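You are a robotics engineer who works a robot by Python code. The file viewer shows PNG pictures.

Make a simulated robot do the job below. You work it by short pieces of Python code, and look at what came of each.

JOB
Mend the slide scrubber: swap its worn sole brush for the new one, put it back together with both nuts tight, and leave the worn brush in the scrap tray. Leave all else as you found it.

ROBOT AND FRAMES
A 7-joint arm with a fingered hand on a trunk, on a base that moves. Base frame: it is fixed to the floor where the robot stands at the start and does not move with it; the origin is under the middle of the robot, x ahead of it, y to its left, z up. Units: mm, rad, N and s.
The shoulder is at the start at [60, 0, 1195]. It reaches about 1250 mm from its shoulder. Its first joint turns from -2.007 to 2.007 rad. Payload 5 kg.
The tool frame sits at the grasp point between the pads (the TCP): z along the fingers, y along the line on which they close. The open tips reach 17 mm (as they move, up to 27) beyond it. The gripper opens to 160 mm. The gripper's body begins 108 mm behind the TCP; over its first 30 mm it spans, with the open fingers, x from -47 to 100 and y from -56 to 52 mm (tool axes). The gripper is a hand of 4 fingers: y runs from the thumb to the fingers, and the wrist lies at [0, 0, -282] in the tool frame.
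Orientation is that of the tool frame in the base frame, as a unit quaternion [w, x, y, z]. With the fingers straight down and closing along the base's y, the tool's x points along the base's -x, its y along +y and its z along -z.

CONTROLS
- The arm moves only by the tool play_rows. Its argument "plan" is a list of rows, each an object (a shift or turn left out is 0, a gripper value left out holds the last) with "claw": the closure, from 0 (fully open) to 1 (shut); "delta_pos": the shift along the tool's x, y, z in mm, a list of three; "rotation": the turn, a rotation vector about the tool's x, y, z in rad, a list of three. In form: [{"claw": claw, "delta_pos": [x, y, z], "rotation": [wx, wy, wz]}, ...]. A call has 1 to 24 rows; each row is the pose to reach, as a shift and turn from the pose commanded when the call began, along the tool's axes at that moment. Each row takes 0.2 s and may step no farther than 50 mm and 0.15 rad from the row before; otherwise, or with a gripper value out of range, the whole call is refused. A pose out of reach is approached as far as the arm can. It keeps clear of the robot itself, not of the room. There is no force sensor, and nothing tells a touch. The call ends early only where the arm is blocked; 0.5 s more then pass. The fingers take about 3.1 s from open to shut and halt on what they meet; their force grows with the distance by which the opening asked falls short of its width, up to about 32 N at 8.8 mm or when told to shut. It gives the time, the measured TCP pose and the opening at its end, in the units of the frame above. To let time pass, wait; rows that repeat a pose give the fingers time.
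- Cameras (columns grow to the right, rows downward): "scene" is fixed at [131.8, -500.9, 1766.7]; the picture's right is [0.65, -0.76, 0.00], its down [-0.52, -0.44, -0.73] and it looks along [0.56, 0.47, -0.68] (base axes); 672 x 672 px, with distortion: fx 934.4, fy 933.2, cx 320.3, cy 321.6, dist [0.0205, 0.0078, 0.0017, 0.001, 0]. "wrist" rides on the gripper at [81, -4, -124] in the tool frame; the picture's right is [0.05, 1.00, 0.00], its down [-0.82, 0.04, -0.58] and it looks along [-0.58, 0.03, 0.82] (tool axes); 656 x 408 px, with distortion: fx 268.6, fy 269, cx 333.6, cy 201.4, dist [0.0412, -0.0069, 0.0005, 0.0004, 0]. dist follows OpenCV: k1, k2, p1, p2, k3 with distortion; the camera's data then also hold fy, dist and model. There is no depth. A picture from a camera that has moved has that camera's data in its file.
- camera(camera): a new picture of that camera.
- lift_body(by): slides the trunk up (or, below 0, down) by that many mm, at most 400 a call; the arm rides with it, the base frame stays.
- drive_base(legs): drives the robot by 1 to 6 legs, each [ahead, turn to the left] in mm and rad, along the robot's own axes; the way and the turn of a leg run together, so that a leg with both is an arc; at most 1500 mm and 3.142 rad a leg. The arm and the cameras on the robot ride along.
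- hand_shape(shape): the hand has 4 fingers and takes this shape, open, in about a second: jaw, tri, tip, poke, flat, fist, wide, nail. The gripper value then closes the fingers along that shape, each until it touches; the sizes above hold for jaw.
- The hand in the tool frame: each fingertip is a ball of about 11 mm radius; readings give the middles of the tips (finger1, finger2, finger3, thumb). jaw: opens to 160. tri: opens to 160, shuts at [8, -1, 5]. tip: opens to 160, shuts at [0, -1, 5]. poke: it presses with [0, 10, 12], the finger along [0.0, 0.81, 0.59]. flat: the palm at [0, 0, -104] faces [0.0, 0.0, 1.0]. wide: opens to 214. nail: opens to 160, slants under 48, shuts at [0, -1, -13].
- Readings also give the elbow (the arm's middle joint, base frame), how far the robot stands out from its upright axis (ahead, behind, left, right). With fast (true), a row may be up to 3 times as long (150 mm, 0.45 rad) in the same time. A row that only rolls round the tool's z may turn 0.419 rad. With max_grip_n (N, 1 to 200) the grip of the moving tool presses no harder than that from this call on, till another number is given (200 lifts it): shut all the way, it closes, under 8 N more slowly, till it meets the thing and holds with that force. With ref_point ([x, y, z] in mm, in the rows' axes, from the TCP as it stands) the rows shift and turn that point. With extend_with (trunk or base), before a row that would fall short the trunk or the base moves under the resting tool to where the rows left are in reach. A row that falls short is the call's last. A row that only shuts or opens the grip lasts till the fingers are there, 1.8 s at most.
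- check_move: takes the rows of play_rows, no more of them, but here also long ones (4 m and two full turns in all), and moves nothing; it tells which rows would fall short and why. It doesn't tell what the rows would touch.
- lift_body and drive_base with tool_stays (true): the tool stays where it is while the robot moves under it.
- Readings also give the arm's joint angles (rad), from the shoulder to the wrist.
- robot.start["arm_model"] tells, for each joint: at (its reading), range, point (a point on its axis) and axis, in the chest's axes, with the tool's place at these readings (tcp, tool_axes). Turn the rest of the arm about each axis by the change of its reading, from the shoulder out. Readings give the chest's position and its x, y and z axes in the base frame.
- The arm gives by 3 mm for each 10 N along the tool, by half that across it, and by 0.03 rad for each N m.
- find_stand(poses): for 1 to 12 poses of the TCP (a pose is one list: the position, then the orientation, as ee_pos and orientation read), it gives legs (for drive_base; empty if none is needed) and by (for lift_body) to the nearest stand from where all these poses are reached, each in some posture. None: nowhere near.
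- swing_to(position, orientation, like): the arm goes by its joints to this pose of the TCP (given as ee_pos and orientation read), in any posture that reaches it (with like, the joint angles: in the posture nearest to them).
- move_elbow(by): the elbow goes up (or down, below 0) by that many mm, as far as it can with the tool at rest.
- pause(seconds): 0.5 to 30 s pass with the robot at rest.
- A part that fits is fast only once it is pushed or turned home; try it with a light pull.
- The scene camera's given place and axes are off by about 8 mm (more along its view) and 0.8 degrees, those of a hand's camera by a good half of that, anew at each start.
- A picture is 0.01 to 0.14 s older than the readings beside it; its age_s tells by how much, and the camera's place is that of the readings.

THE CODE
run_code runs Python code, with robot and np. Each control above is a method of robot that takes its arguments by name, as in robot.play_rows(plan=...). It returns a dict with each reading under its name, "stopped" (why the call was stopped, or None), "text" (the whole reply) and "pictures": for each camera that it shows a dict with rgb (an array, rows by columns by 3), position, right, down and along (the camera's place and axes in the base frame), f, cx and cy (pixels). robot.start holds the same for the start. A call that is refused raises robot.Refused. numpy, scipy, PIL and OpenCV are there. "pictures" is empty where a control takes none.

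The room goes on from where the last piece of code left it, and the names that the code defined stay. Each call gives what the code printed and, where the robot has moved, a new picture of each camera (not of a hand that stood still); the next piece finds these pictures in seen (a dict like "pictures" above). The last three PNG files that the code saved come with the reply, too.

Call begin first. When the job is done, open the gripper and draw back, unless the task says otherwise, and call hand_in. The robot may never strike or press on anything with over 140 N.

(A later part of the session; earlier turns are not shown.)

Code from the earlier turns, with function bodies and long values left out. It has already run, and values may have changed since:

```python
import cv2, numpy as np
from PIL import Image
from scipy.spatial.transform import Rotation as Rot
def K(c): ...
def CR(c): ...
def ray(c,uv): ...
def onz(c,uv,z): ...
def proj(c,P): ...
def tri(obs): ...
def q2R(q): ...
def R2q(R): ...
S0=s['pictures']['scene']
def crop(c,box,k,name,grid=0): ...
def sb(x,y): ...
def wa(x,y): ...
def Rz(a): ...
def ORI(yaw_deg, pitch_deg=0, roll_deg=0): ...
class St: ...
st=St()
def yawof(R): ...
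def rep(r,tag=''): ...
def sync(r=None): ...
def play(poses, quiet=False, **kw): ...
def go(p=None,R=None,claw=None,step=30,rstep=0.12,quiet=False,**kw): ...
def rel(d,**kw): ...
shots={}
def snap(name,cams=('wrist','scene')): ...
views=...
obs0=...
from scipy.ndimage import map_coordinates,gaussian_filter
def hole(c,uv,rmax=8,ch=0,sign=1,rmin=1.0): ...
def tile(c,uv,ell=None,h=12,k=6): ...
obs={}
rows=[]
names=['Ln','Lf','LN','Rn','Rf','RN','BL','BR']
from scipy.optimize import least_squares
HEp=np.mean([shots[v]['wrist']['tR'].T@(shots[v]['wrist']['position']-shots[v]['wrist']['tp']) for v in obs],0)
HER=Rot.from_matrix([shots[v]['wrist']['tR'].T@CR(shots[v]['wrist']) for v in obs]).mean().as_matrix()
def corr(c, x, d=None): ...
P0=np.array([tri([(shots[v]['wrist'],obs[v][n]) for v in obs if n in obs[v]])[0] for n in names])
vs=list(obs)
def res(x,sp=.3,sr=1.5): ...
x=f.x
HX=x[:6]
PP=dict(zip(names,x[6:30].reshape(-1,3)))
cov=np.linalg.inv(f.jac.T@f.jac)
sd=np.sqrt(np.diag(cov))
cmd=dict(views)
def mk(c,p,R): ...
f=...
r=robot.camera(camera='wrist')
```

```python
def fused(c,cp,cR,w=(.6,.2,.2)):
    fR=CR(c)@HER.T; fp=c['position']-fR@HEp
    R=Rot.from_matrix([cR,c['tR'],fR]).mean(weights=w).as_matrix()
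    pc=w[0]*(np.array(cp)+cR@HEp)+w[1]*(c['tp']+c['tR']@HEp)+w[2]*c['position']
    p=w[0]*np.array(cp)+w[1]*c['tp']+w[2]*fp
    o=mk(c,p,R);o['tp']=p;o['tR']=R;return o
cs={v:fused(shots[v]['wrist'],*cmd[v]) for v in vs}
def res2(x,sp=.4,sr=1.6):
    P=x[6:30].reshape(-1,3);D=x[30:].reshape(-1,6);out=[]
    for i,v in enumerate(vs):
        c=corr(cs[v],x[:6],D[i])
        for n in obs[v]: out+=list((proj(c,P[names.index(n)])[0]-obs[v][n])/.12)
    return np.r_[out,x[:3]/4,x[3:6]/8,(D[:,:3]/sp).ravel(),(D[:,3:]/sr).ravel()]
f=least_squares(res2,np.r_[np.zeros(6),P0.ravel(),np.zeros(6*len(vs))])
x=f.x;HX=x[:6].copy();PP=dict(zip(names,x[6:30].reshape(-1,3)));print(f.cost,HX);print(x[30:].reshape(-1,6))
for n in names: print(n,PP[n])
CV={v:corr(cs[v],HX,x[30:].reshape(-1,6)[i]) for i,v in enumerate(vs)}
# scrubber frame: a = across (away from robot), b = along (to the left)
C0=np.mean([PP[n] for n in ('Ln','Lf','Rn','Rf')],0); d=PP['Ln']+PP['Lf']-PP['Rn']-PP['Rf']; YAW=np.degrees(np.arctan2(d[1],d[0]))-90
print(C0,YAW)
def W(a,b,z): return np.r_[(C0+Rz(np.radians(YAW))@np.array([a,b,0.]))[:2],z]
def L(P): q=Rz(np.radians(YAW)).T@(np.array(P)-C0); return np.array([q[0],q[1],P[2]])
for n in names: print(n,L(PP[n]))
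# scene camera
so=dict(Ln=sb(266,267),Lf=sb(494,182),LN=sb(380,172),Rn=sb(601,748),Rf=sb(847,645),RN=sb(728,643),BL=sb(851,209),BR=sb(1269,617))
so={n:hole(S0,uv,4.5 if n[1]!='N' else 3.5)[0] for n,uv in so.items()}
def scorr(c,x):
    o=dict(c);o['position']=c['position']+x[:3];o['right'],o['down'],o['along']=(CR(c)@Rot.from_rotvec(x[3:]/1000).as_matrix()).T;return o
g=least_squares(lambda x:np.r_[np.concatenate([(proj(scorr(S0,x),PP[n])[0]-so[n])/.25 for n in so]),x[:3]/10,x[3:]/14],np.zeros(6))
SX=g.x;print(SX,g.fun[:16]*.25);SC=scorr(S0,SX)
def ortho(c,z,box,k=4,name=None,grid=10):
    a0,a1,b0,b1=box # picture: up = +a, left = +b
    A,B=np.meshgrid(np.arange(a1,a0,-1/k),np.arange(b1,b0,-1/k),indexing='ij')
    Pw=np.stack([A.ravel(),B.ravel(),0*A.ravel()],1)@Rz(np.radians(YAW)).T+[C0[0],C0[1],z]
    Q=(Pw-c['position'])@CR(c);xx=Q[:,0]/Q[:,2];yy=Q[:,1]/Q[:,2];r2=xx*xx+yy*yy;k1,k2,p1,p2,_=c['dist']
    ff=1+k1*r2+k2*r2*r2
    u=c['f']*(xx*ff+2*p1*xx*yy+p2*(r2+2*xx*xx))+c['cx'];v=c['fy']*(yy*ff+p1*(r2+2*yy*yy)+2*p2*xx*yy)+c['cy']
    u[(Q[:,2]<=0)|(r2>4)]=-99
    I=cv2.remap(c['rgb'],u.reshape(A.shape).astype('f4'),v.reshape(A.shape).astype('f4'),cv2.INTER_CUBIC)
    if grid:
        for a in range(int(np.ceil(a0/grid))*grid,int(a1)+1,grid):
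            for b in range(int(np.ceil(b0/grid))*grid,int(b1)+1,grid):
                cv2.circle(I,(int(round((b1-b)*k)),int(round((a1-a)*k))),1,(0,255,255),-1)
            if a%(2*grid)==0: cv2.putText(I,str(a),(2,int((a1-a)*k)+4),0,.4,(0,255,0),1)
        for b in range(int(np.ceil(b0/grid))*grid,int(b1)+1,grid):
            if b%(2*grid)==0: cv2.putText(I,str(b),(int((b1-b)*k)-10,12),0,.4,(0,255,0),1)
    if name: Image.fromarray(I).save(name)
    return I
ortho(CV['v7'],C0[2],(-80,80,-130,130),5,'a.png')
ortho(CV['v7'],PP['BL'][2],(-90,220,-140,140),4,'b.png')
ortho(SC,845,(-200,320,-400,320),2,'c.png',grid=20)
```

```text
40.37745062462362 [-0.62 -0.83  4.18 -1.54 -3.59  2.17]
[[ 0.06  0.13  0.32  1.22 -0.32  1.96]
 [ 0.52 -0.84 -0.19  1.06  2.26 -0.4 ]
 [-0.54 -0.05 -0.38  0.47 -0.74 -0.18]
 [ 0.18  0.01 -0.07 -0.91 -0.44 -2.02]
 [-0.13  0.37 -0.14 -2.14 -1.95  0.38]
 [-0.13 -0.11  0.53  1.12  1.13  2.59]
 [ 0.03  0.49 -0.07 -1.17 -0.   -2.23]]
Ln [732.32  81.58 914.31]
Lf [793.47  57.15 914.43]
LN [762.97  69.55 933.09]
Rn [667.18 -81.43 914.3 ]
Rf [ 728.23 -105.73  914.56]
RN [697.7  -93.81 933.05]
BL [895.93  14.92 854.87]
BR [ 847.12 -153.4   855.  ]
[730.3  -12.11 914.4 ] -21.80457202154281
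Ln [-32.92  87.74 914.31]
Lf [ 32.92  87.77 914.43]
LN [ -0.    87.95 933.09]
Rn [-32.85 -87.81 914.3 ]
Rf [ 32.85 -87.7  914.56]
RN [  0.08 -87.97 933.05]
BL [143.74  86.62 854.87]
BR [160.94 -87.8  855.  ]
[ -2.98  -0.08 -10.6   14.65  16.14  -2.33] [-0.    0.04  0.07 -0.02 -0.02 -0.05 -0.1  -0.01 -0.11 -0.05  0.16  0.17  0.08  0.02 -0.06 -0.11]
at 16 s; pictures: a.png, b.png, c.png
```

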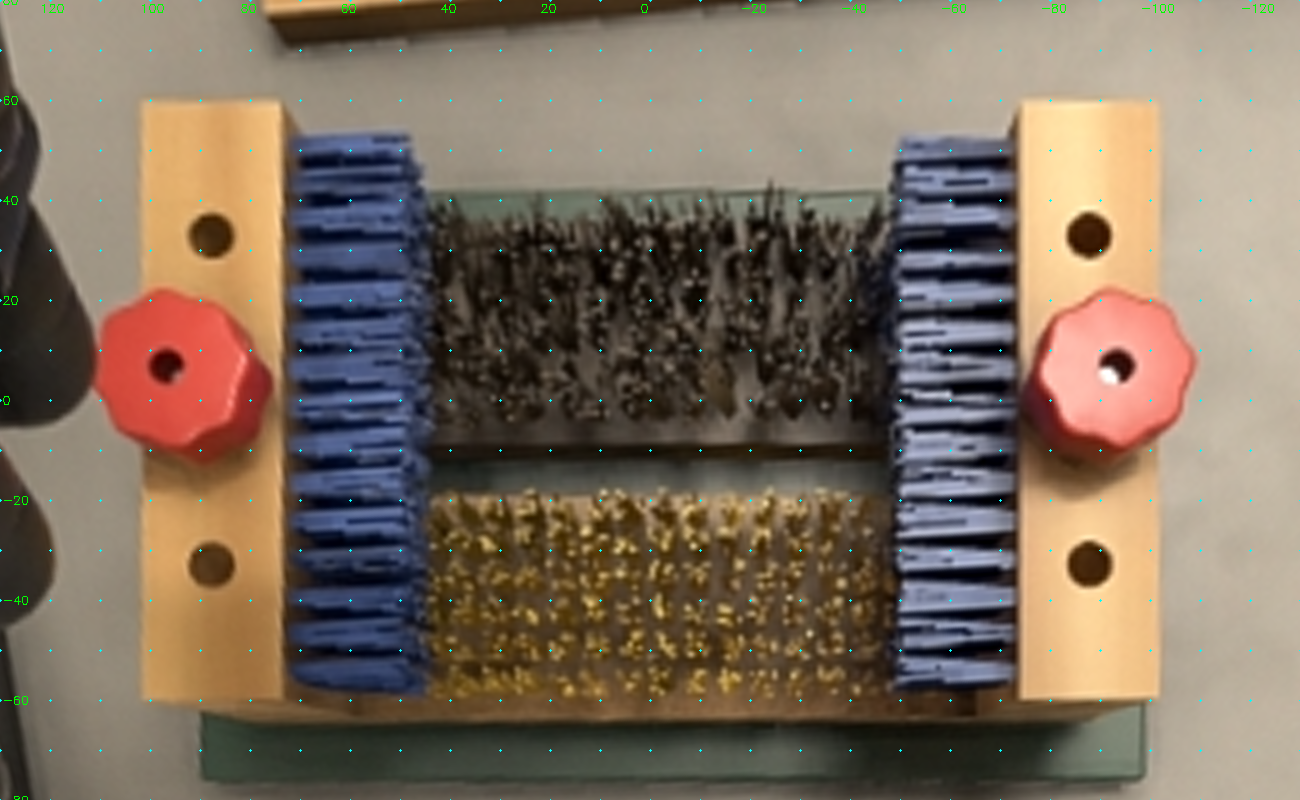

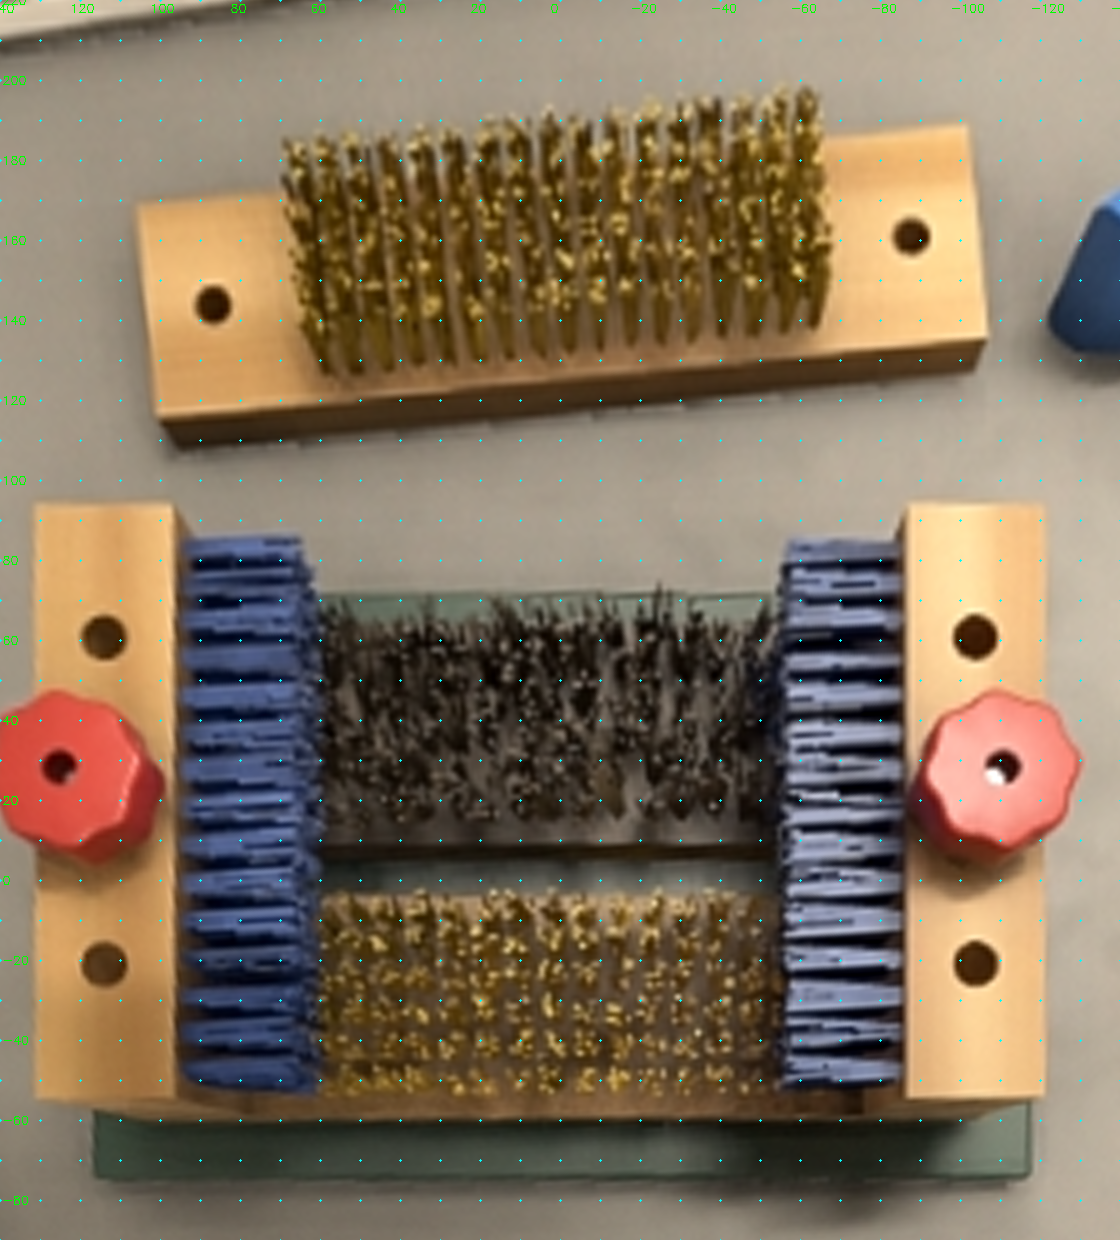

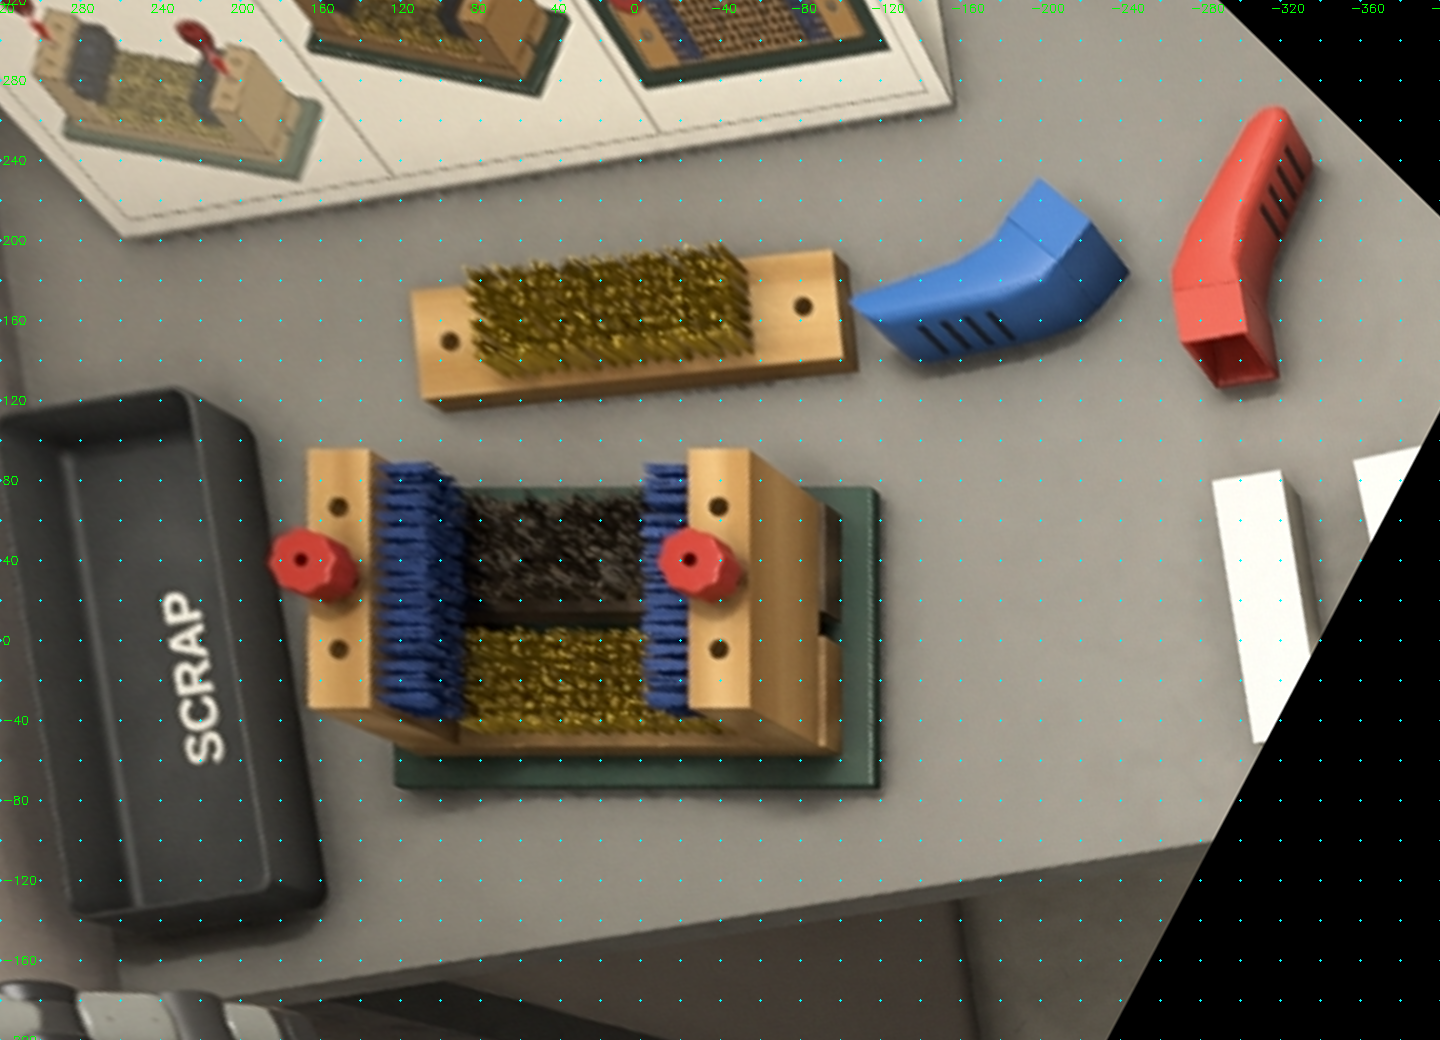

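```python
def snap(name=None,cams=('wrist','scene'),w=(.6,.2,.2)):
    out={}
    for cn in cams:
        pic=robot.camera(camera=cn)['pictures'][cn]
        pic['tp']=np.array(st.last['ee_pos']);pic['tR']=q2R(st.last['orientation'])
        if cn=='wrist':
            out['raw']=pic; out['w']=corr(fused(pic,st.p,st.R,w),HX)
        else: out['s']=scorr(pic,SX)
    out['cp']=st.p.copy();out['cR']=st.R.copy();out['r']=st.last
    if name: shots[name]=out
    return out
def shape(n):
    r=robot.hand_shape(shape=n);st.last=r;st.claw=0.;print(n,r['width'],r['fingertips']);return r
def claw(c,n=1,show=True,**kw):
    r=play([(st.p,st.R,c)]*n,quiet=True,**kw)
    if show: print('claw %.3f'%c,'t',r['time_s'],'w',r['width'],r['fingertips'])
    return r
go(W(-90,-60,1040),ORI(YAW))
ims=[]
for sh in ['tri','tip','nail']:
    shape(sh)
    for cl in [.25,.5,.65,.8,1.]:
        claw(cl,2)
        if cl in (.65,1.):
            o=snap(sh+str(cl)); ims.append(np.hstack([o['w']['rgb'],cv2.resize(o['s']['rgb'][270:540,170:440],(408,408),interpolation=cv2.INTER_CUBIC)]))
    claw(0.,2)
Image.fromarray(np.vstack(ims[:2])).save('a.png');Image.fromarray(np.vstack(ims[2:4])).save('b.png');Image.fromarray(np.vstack(ims[4:])).save('c.png')
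```

```text
t 17.5 p [ 624.6  -33.3 1037.1] err [ 0.15  1.08 -2.9 ] rerr(mrad) [ 2.8 -6.6 -1.7] yaw -21.9 w 160.0 
tri 160.0 [[29.3, 89.7, 6.2], [0.2, 89.7, 6.0], [-29.6, 120.9, -11.7], [-0.7, -92.2, 3.9]]
claw 0.250 t 20.0 w 118.9 [[30.1, 69.6, 6.3], [0.1, 69.5, 6.1], [-29.6, 124.1, -13.9], [-0.2, -73.8, 5.3]]
claw 0.500 t 21.7 w 80.8 [[30.1, 49.6, 6.7], [-0.6, 50.7, 6.2], [-30.1, 125.2, -15.2], [-0.2, -53.5, 3.4]]
claw 0.650 t 23.2 w 54.4 [[29.6, 38.4, 7.5], [0.2, 37.7, 7.1], [-30.1, 125.2, -15.2], [-0.4, -40.7, 3.5]]
claw 0.800 t 24.8 w 30.2 [[29.6, 26.0, 7.1], [0.3, 26.1, 7.1], [-30.5, 124.4, -15.2], [0.1, -28.3, 4.3]]
claw 1.000 t 26.7 w 0.0 [[29.5, -7.9, -1.1], [-0.1, 8.9, 6.9], [-30.4, 116.4, -7.8], [-0.8, -7.8, 3.5]]
claw 0.000 t 28.5 w 160.0 [[29.7, 89.6, 7.1], [-0.3, 90.9, 7.6], [-30.5, 125.0, -15.0], [-0.5, -92.2, 4.7]]
tip 160.0 [[30.2, 120.2, -11.0], [0.7, 89.3, 5.5], [-30.5, 125.0, -15.0], [0.5, -93.2, 3.4]]
claw 0.250 t 31.2 w 119.3 [[30.4, 124.7, -14.8], [-0.2, 70.5, 6.7], [-30.5, 125.0, -15.0], [-0.4, -72.0, 3.2]]
claw 0.500 t 33.0 w 79.8 [[29.9, 123.1, -13.4], [0.2, 49.4, 7.1], [-30.5, 125.0, -15.0], [0.2, -52.6, 4.4]]
claw 0.650 t 34.5 w 54.1 [[29.9, 123.1, -13.4], [0.3, 37.8, 7.1], [-29.2, 124.3, -14.6], [0.0, -40.0, 3.6]]
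claw 0.800 t 36.2 w 31.8 [[29.9, 123.1, -13.4], [0.1, 26.3, 6.0], [-29.9, 120.6, -11.9], [-0.8, -28.9, 4.4]]
claw 1.000 t 38.3 w 0.0 [[29.2, 112.1, -5.4], [-0.9, 6.6, 6.0], [-30.3, 111.9, -4.1], [-0.7, -8.9, 3.1]]
claw 0.000 t 39.8 w 159.9 [[28.8, 118.9, -11.3], [-0.3, 90.7, 7.3], [-29.9, 123.4, -12.8], [0.0, -92.2, 3.8]]
nail 159.9 [[29.9, 115.9, -6.7], [-0.3, 90.7, 7.3], [-29.9, 123.4, -12.8], [0.0, -92.2, 3.8]]
claw 0.250 t 42.3 w 121.0 [[30.2, 122.7, -12.5], [0.6, 70.4, 7.2], [-29.3, 121.7, -12.0], [0.6, -73.2, 4.0]]
claw 0.500 t 44.1 w 81.1 [[30.3, 125.2, -14.8], [0.5, 50.2, 6.7], [-29.5, 124.0, -15.2], [-0.2, -53.5, 3.8]]
claw 0.650 t 45.8 w 55.2 [[29.4, 119.5, -9.4], [0.3, 36.8, -5.4], [-29.8, 124.6, -14.6], [0.1, -39.1, -8.0]]
claw 0.800 t 47.3 w 30.9 [[30.8, 120.0, -11.0], [-0.6, 24.0, -13.5], [-29.9, 119.9, -10.0], [0.4, -27.4, -14.6]]
claw 1.000 t 49.4 w 0.1 [[30.2, 122.5, -11.9], [-0.5, 5.8, -12.9], [-30.4, 120.7, -12.5], [0.3, -12.3, -12.9]]
claw 0.000 t 50.6 w 160.1 [[30.2, 122.5, -11.9], [0.3, 89.6, 6.8], [-29.9, 125.2, -14.8], [-0.2, -92.4, 5.4]]
at 51 s; pictures: scene, wrist, a.png, b.png, c.png
```

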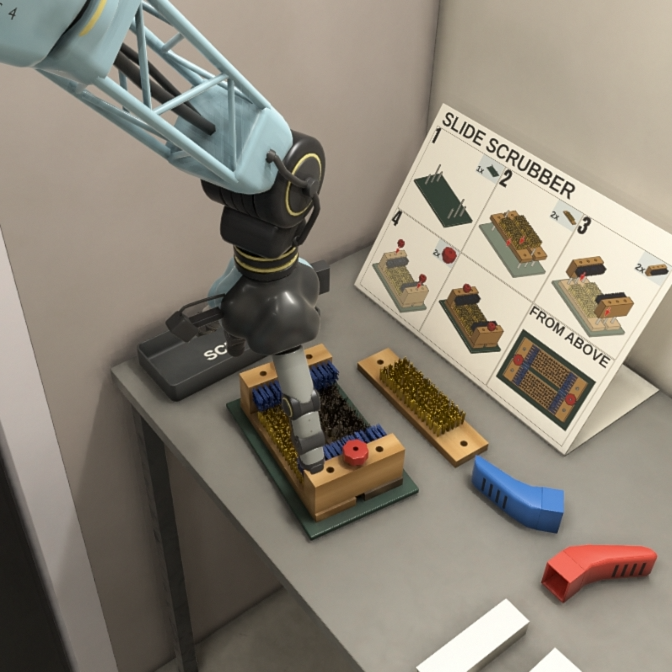

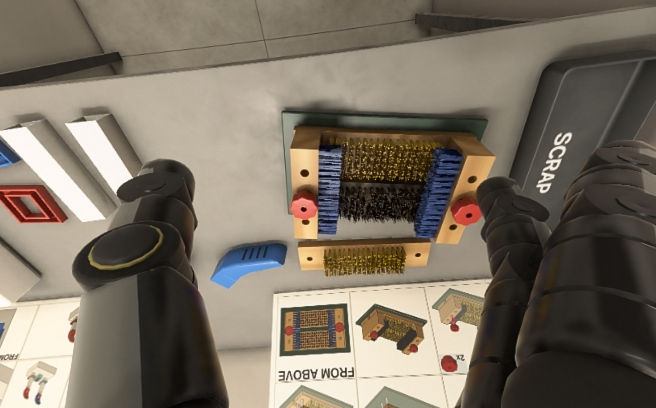

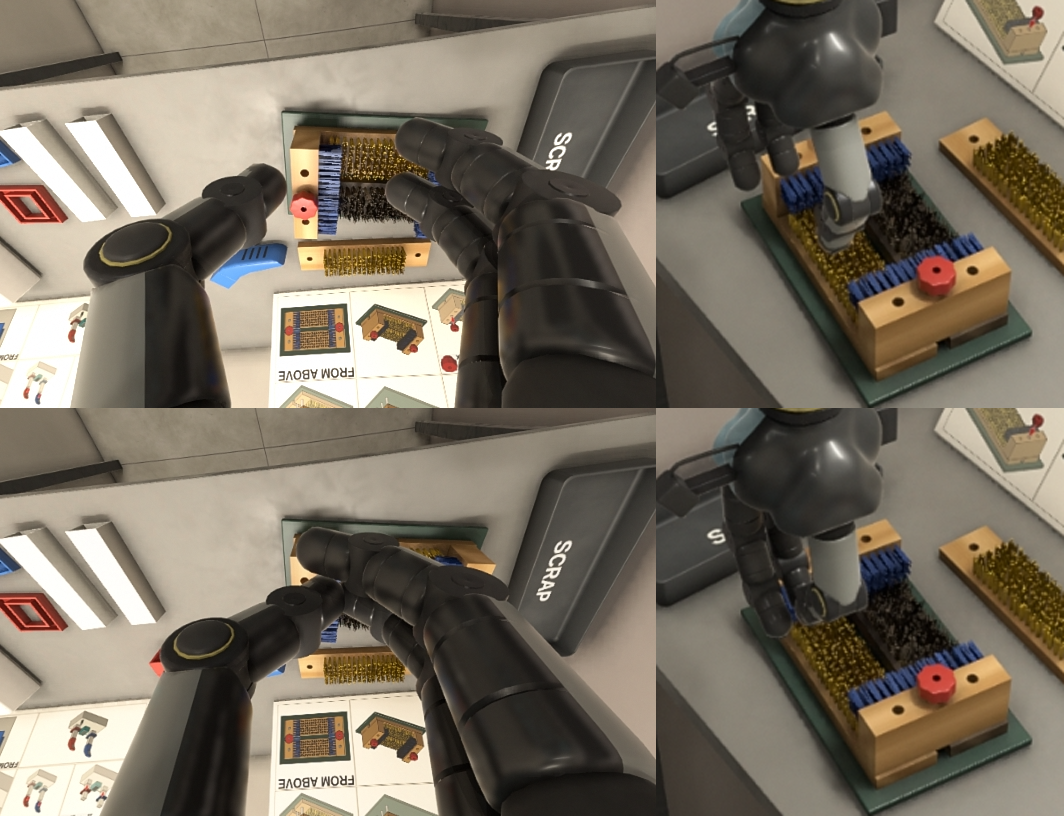

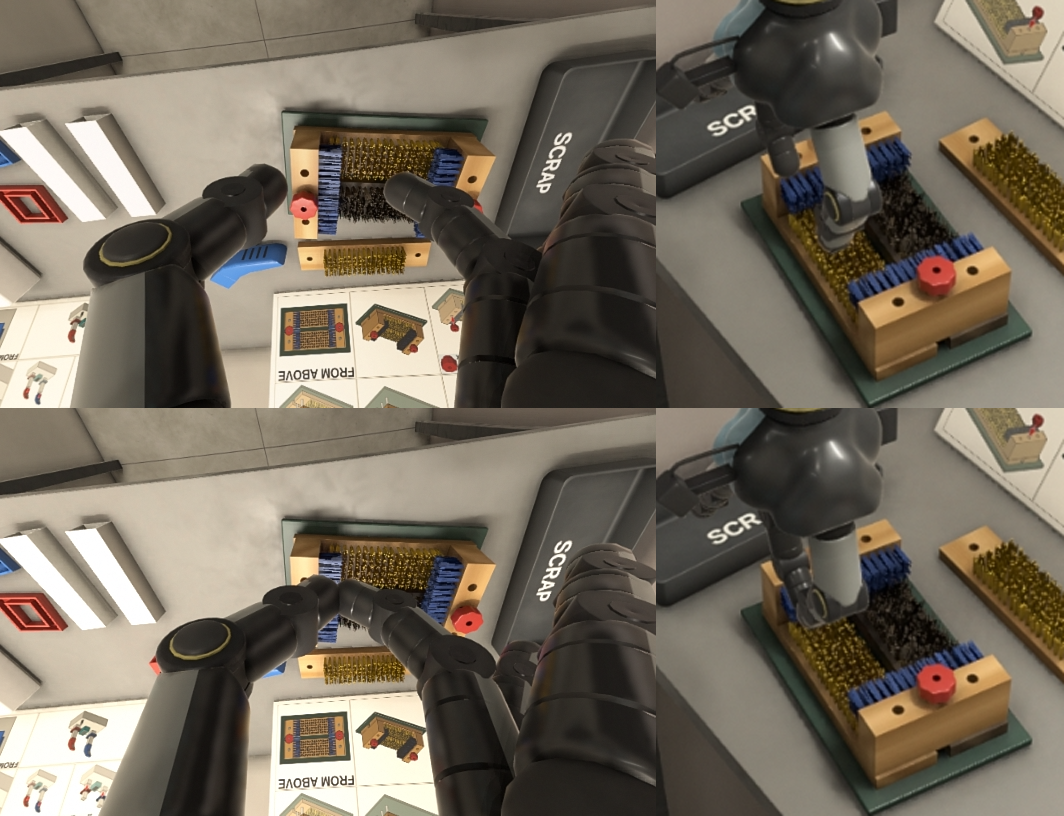

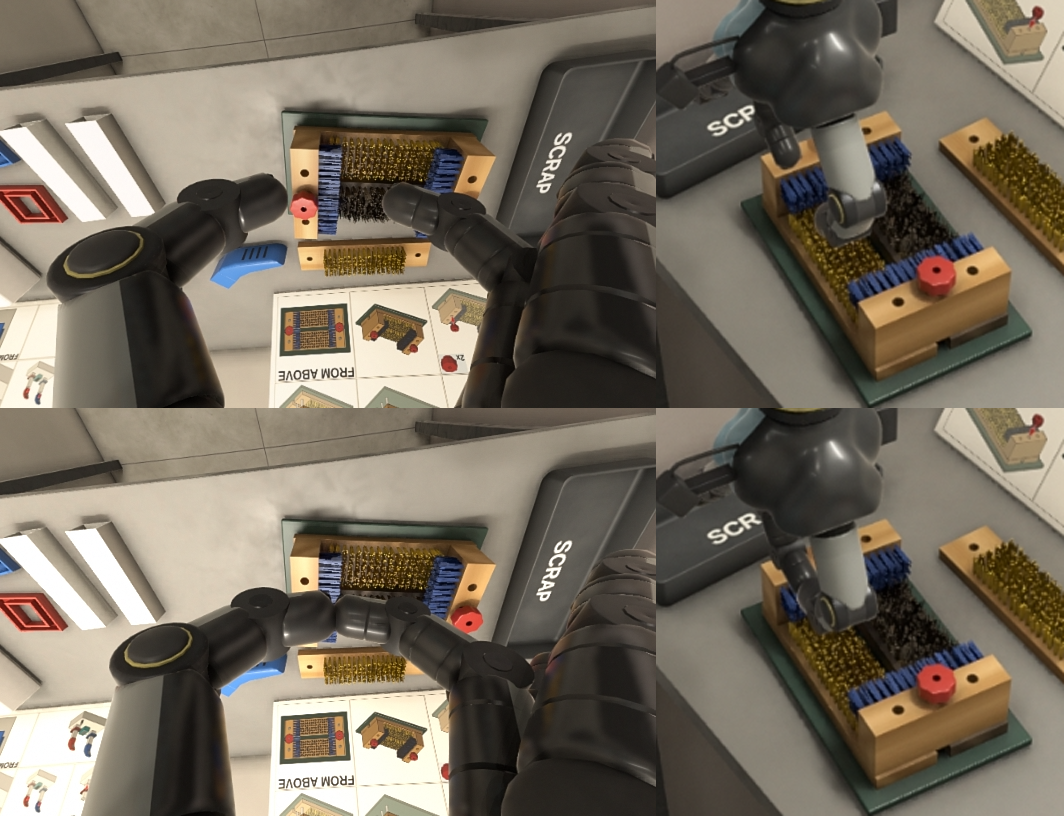

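```python
zN=933.07
I=[ortho(CV[v],zN,(-25,25,b-25,b+25),8) for v,b in (('v7',88),('v6',88),('v5',88),('v7',-88),('v4',-88),('v3',-88))]
Image.fromarray(np.vstack([np.hstack(I[:3]),np.hstack(I[3:])])).save('a.png')
def overlay(c,segs,box,k,name=None,col=(0,255,0)):
    I=crop(c,box,k,None)
    for sg in segs:
        q=(proj(c,np.array(sg))-box[:2]+.5)*k-.5
        cv2.polylines(I,[np.round(q*16).astype(np.int32)],False,col,1,cv2.LINE_AA,4)
    if name: Image.fromarray(I).save(name)
    return I
def rect(a0,a1,b0,b1,z): return [W(a0,b0,z),W(a1,b0,z),W(a1,b1,z),W(a0,b1,z),W(a0,b0,z)]
def circ(a,b,z,r): return [W(a+r*np.cos(t),b+r*np.sin(t),z) for t in np.linspace(0,2*np.pi,33)]
# heights from vertical edges in the scene picture
def zon(c,uv,a,b):
    o,d=ray(c,uv);P=W(a,b,0);t=np.dot(P[:2]-o[:2],d[:2])/np.dot(d[:2],d[:2]);return (o+d*t)[2]
print('block top',zon(SC,sb(527,835),-60,-102),'block bottom',zon(SC,sb(526,975),-60,-102),'sole bottom',zon(SC,sb(531,1010),-60,-104))
print('plate top',L(onz(SC,sb(508,1085),850)),L(onz(SC,sb(1043,848),850)),L(onz(SC,sb(82,418),850)))
overlay(SC,[rect(-60,60,-102,-74,914.4),rect(-60,60,-102,-74,862),rect(-60,-6,-104,104,862),rect(-60,-6,-104,104,850),rect(-74,74,-118,118,850),rect(-74,74,-118,118,843)],(215,335,435,550),6,'b.png')
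overlay(CV['v2'],[rect(-60,60,-102,-74,914.4),rect(-60,60,-102,-74,862),rect(-60,-6,-104,104,862),rect(-60,-6,-104,104,850),rect(-74,74,-118,118,850),rect(-74,74,-118,118,843)],(215,60,495,290),5,'c.png')
```

```text
block top 915.2338266140821 block bottom 863.3542321366014 sole bottom 852.300354149822
plate top [ -72.97 -118.83  850.  ] [  73.36 -119.28  850.  ] [-73.8  118.35 850.  ]
at 51 s; pictures: a.png, b.png, c.png
```

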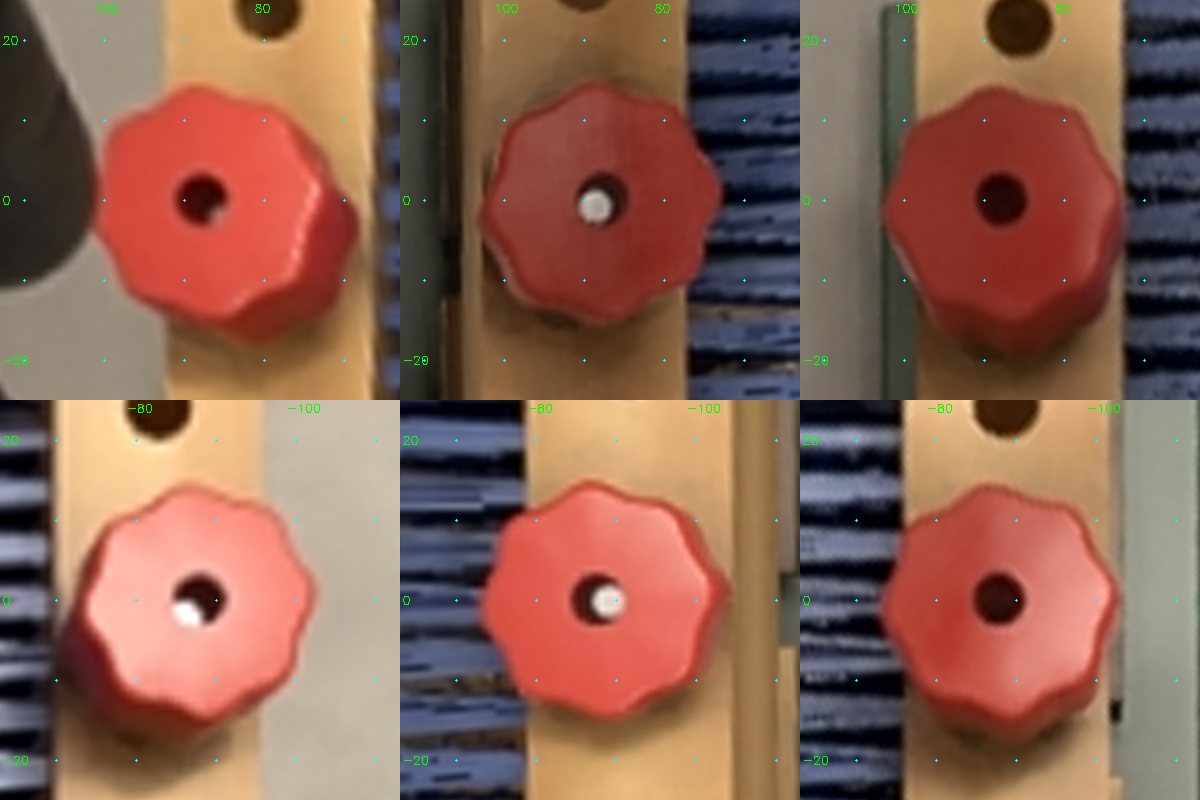

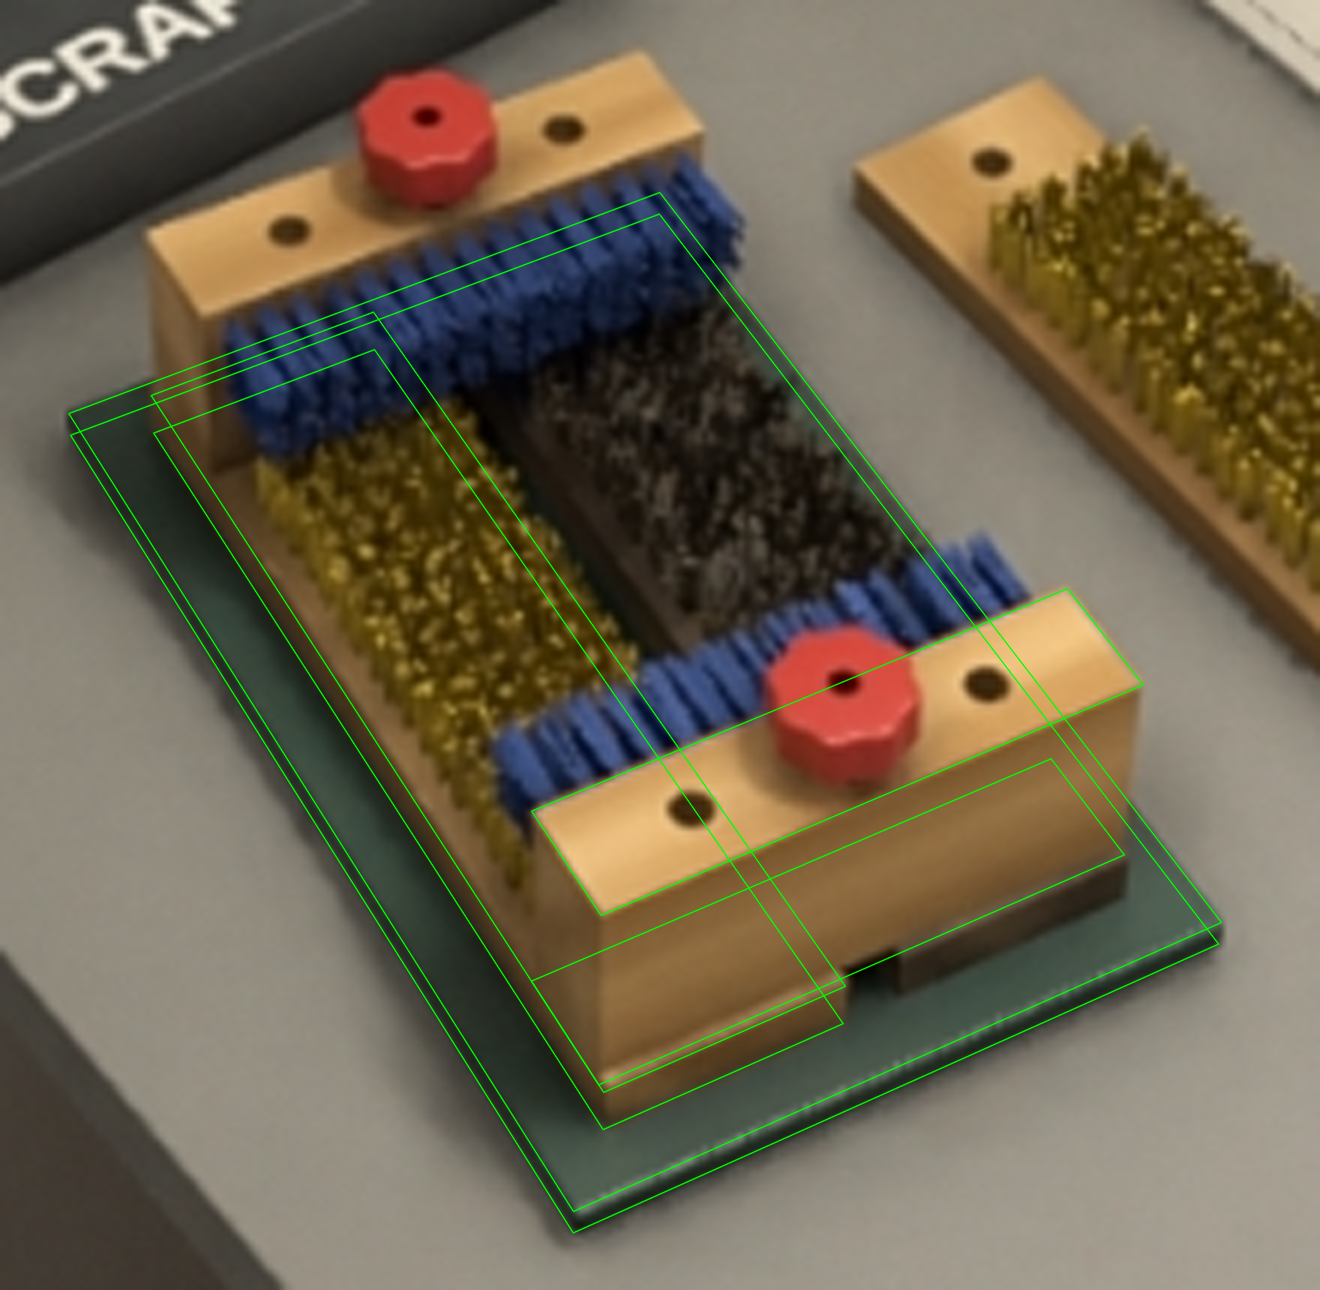

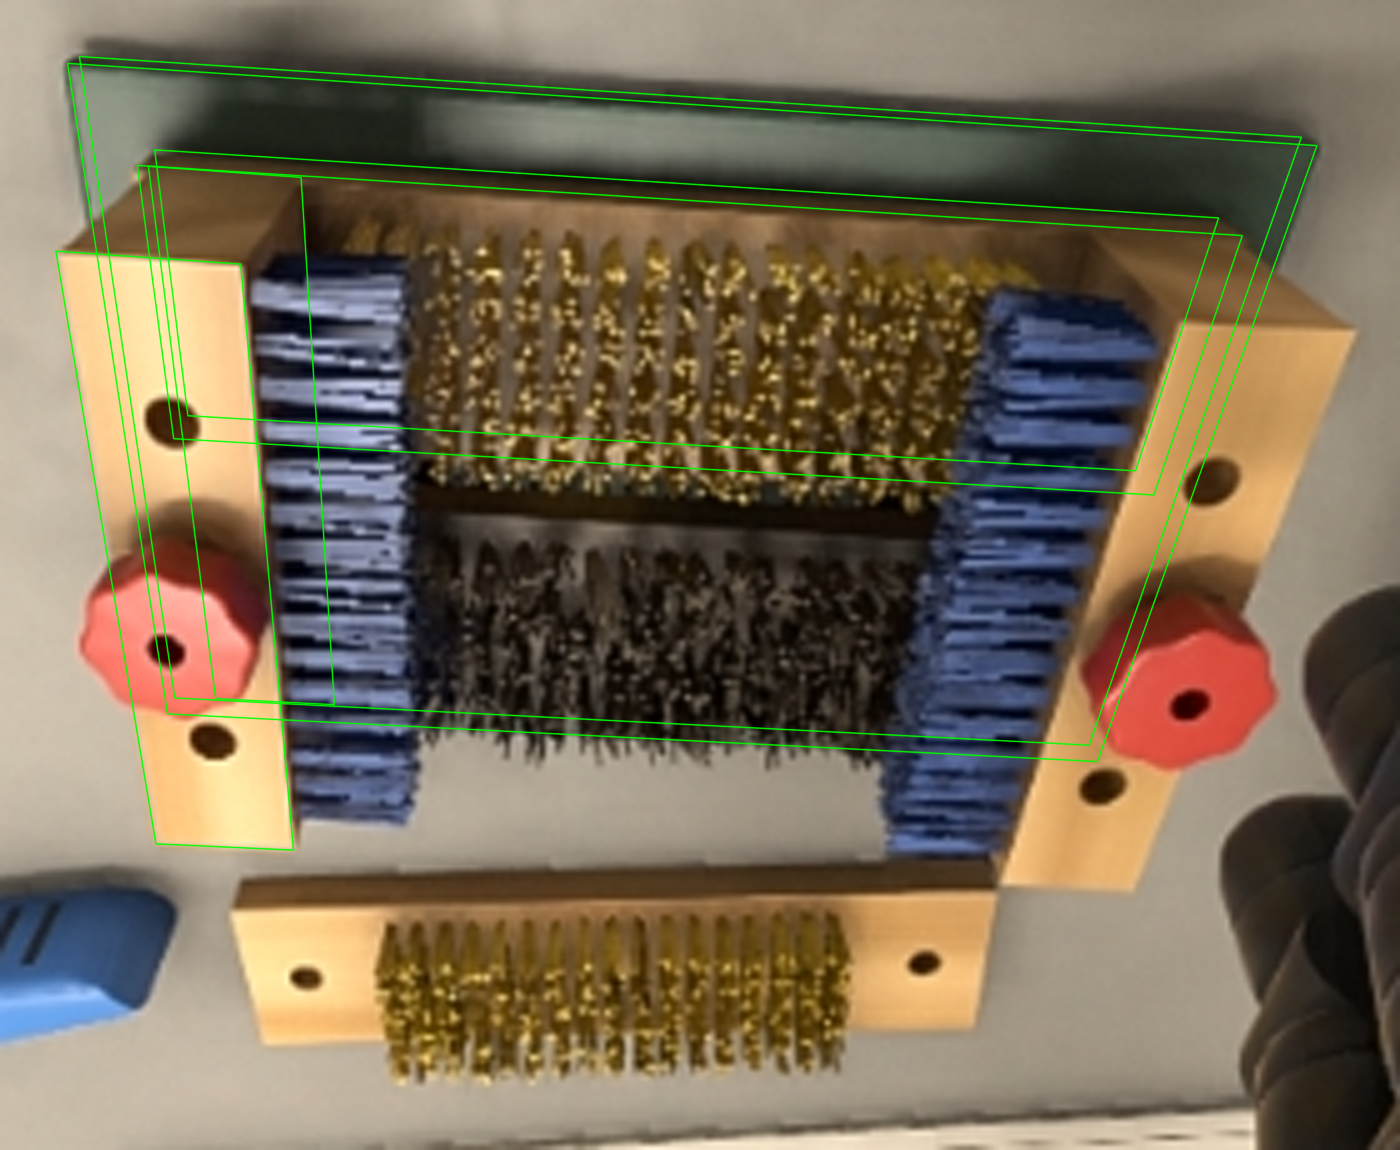

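```python
shape('tip');claw(.75,2)
go(W(-10,-200,1000),ORI(YAW+90))
go(W(-10,-200,875))
go(W(-10,-200,866),step=3)
tt=[]
for z in np.arange(865,856.5,-1):
    r=go(W(-10,-200,z),quiet=True);o=snap();tt.append(o)
    print(z,r['ee_pos'][2],round(float((o['raw']['position']-st.R@HEp)[2]),1),r['fingertips'][1],r['fingertips'][3])
go(W(-10,-200,880),step=6)
Image.fromarray(tt[0]['w']['rgb']).save('a.png')
```

```text
tip 160.1 [[30.2, 122.5, -11.9], [0.3, 89.6, 6.8], [-29.9, 125.2, -14.8], [-0.2, -92.7, 3.5]]
claw 0.750 t 54.8 w 40.6 [[30.4, 116.9, -7.4], [-0.7, 30.1, 6.3], [-29.9, 125.2, -14.8], [-0.6, -32.9, 3.8]]
 t 58.1 p [ 646.4 -192.9 1000.4] err [-0.33  1.18  0.4 ] rerr(mrad) [2.2 3.9 3.5] yaw 68.4 w 40.6 
 t 59.6 p [ 645.6 -194.5  875.1] err [-1.13 -0.42  0.1 ] rerr(mrad) [ 1.1  5.6 -2. ] yaw 68.1 w 40.6 
 t 60.5 p [ 646.1 -193.2  865.9] err [-0.63  0.88 -0.1 ] rerr(mrad) [ 1.1  5.6 -2. ] yaw 68.1 w 40.6 
865.0 864.5 864.3 [-0.7, 30.1, 6.3] [-0.6, -32.9, 3.8]
864.0 864.5 864.3 [-0.7, 30.1, 6.3] [-0.6, -32.9, 3.8]
863.0 862.0 862.3 [-0.7, 30.1, 6.3] [-0.6, -32.9, 3.8]
862.0 861.6 859.7 [-0.7, 30.1, 6.3] [-0.6, -32.9, 3.8]
861.0 861.7 859.8 [-0.7, 30.1, 6.3] [-0.6, -32.9, 3.8]
860.0 860.9 860.7 [-0.7, 30.1, 6.3] [-0.6, -32.9, 3.8]
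859.0 860.5 858.7 [-0.7, 30.1, 6.3] [-0.6, -32.9, 3.8]
858.0 860.1 858.3 [-0.7, 30.1, 6.3] [-0.6, -32.9, 3.8]
857.0 857.5 858.5 [-0.7, 30.1, 6.3] [-0.6, -32.9, 3.8]
 t 65.4 p [ 646.7 -193.5  878.5] err [-0.03  0.58 -1.5 ] rerr(mrad) [ 1.1  5.6 -2. ] yaw 68.1 w 40.4
at 65 s; pictures: scene, wrist, a.png
```

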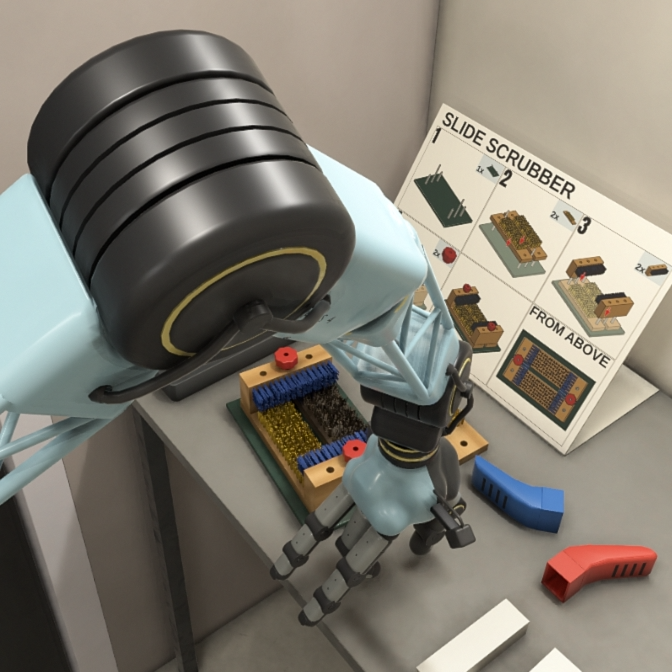

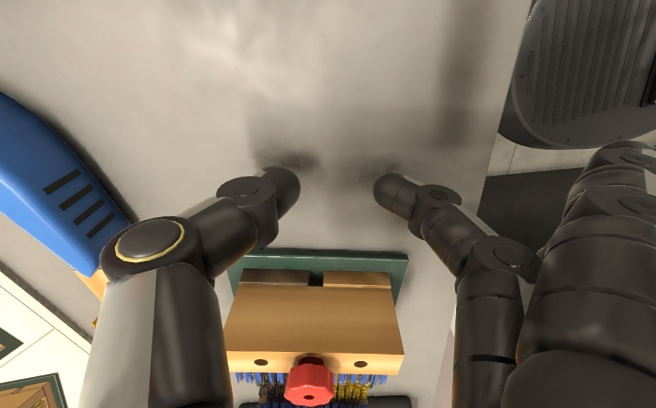

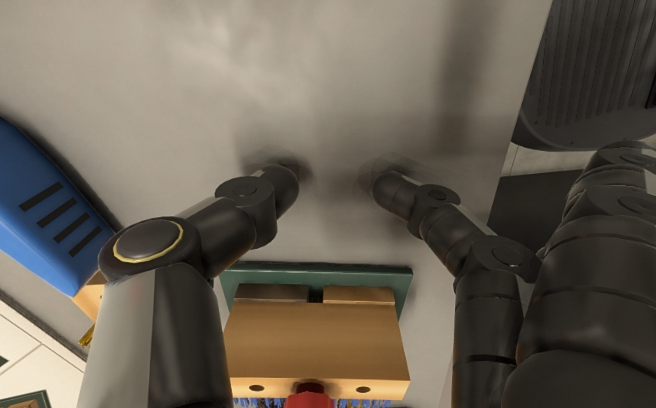

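```python
for o in tt:
    c=o['w'];c0=corr(mk(o['raw'],o['cp'],o['cR']),HX);out=[]
    for n in ('Rn','Rf'):
        uv,e=hole(c,proj(c0,PP[n])[0],8);out.append(uv)
    # fingertips in the picture
    def rs(d): 
        cc=dict(c0);cc['position']=c0['position']+d;return np.concatenate([proj(cc,PP[n])[0]-u for n,u in zip(('Rn','Rf'),out)]+[d[:2]*.3])
    print(o['cp'][2],out,least_squares(rs,np.zeros(3)).x)
Image.fromarray(np.vstack([crop(tt[i]['w'],(200,130,480,230),4,None) for i in (0,4,8)])).save('a.png')
```

```text
865.0 [array([362.67, 389.28]), array([256.19, 387.6 ])] [0.1  0.42 0.13]
864.0 [array([362.55, 390.22]), array([255.88, 388.47])] [-0.03  0.38  0.69]
863.0 [array([363.24, 392.46]), array([255.78, 390.79])] [0.28 0.43 0.44]
862.0 [array([363.55, 393.98]), array([255.74, 392.51])] [0.37 0.26 0.65]
861.0 [array([363.7 , 395.36]), array([255.51, 393.59])] [0.41 0.28 1.01]
860.0 [array([362.81, 397.37]), array([253.59, 395.71])] [-0.11  0.97  0.79]
859.0 [array([363.08, 398.63]), array([253.73, 397.43])] [-0.08  0.6   1.17]
858.0 [array([363.58, 400.46]), array([253.9 , 398.94])] [0.11 0.37 1.4 ]
857.0 [array([363.75, 401.34]), array([253.68, 399.59])] [0.19 0.53 1.95]
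at 65 s; pictures: a.png
```

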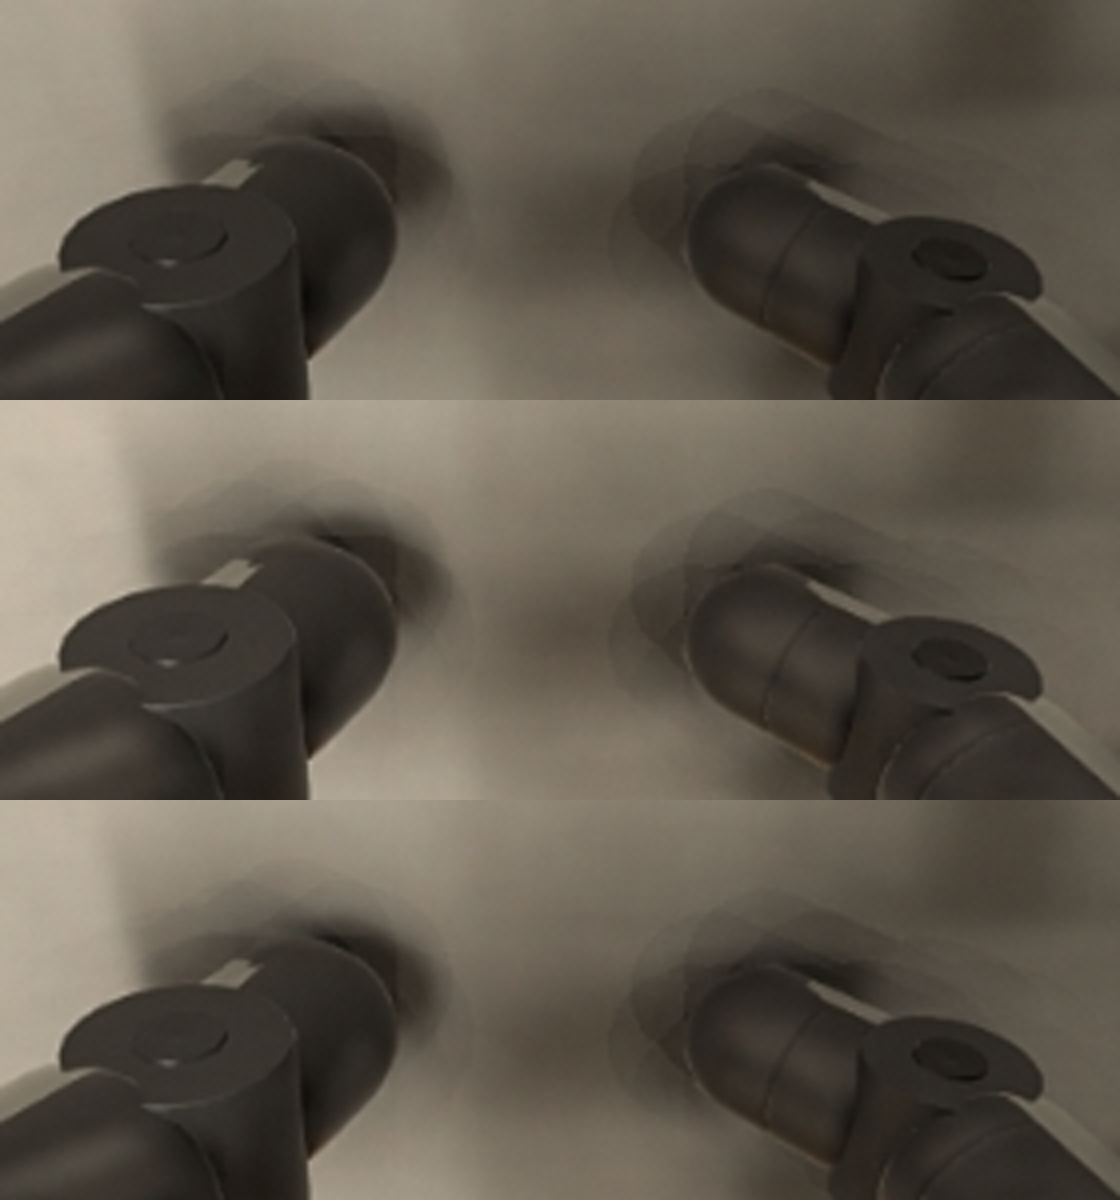

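```python
st.yaw=YAW+90
def turn(yaw,dz=0.,rstep=.14,quiet=False,claw=None,p=None,**kw):
    y0=st.yaw;p0=st.p.copy();n=int(max(1,np.ceil(abs(np.radians(yaw-y0))/rstep)))
    p1=p0+[0,0,dz] if p is None else np.array(p,float)
    n=max(n,int(np.ceil(np.linalg.norm(p1-p0)/30)))
    poses=[(p0+(p1-p0)*i/n,ORI(y0+(yaw-y0)*i/n),claw) for i in range(1,n+1)]
    m=min(24,int(3.0/rstep))
    for i in range(0,n,m):
        r=play(poses[i:i+m],quiet=True,**kw); st.yaw=y0+(yaw-y0)*min(n,i+m)/n
    if not quiet: rep(r); print('   q',r['joint angles'],r['fingertips'][1],r['fingertips'][3])
    return r
go(W(-10,-200,1000))
go(W(0,-88,1000),claw=.68)
turn(YAW+26.5-225,rstep=.4)
go(W(0,-88,960))
o=snap('pre')
def mark(o,pts,box=(200,100,480,300),k=4,name=None,cam='w',segs=()):
    c=o[cam];I=overlay(c,segs,box,k)
    for P in pts:
        q=(proj(c,P)[0]-box[:2]+.5)*k-.5;cv2.drawMarker(I,(int(round(q[0])),int(round(q[1]))),(0,255,255),cv2.MARKER_CROSS,9,1)
    if name: Image.fromarray(I).save(name)
    return I
mark(o,list(PP.values()),(200,60,480,260),name='a.png')
```

```text
t 66.7 p [ 646.8 -191.9 1000.4] err [0.07 2.18 0.4 ] rerr(mrad) [-0.6  4.4 -2. ] yaw 68.1 w 40.2 
 t 67.9 p [ 698.3  -94.3 1001.4] err [ 0.69 -0.49  1.4 ] rerr(mrad) [-3.4  5.  -2. ] yaw 68.1 w 51.0 
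 t 71.7 p [698.  -93.9 999.8] err [ 0.39 -0.09 -0.2 ] rerr(mrad) [ 4.4  0.5 -7.8] yaw 139.3 w 51.1 
   q [-0.276, 0.634, -0.559, 1.84, 0.457, 0.801, 1.759] [0.2, 36.1, 5.9] [-0.1, -38.2, 3.9]
 t 72.6 p [698.  -93.8 959.9] err [ 0.39  0.01 -0.1 ] rerr(mrad) [ 5.1  2.4 -3.3] yaw 139.5 w 51.1
at 73 s; pictures: scene, wrist, a.png
```

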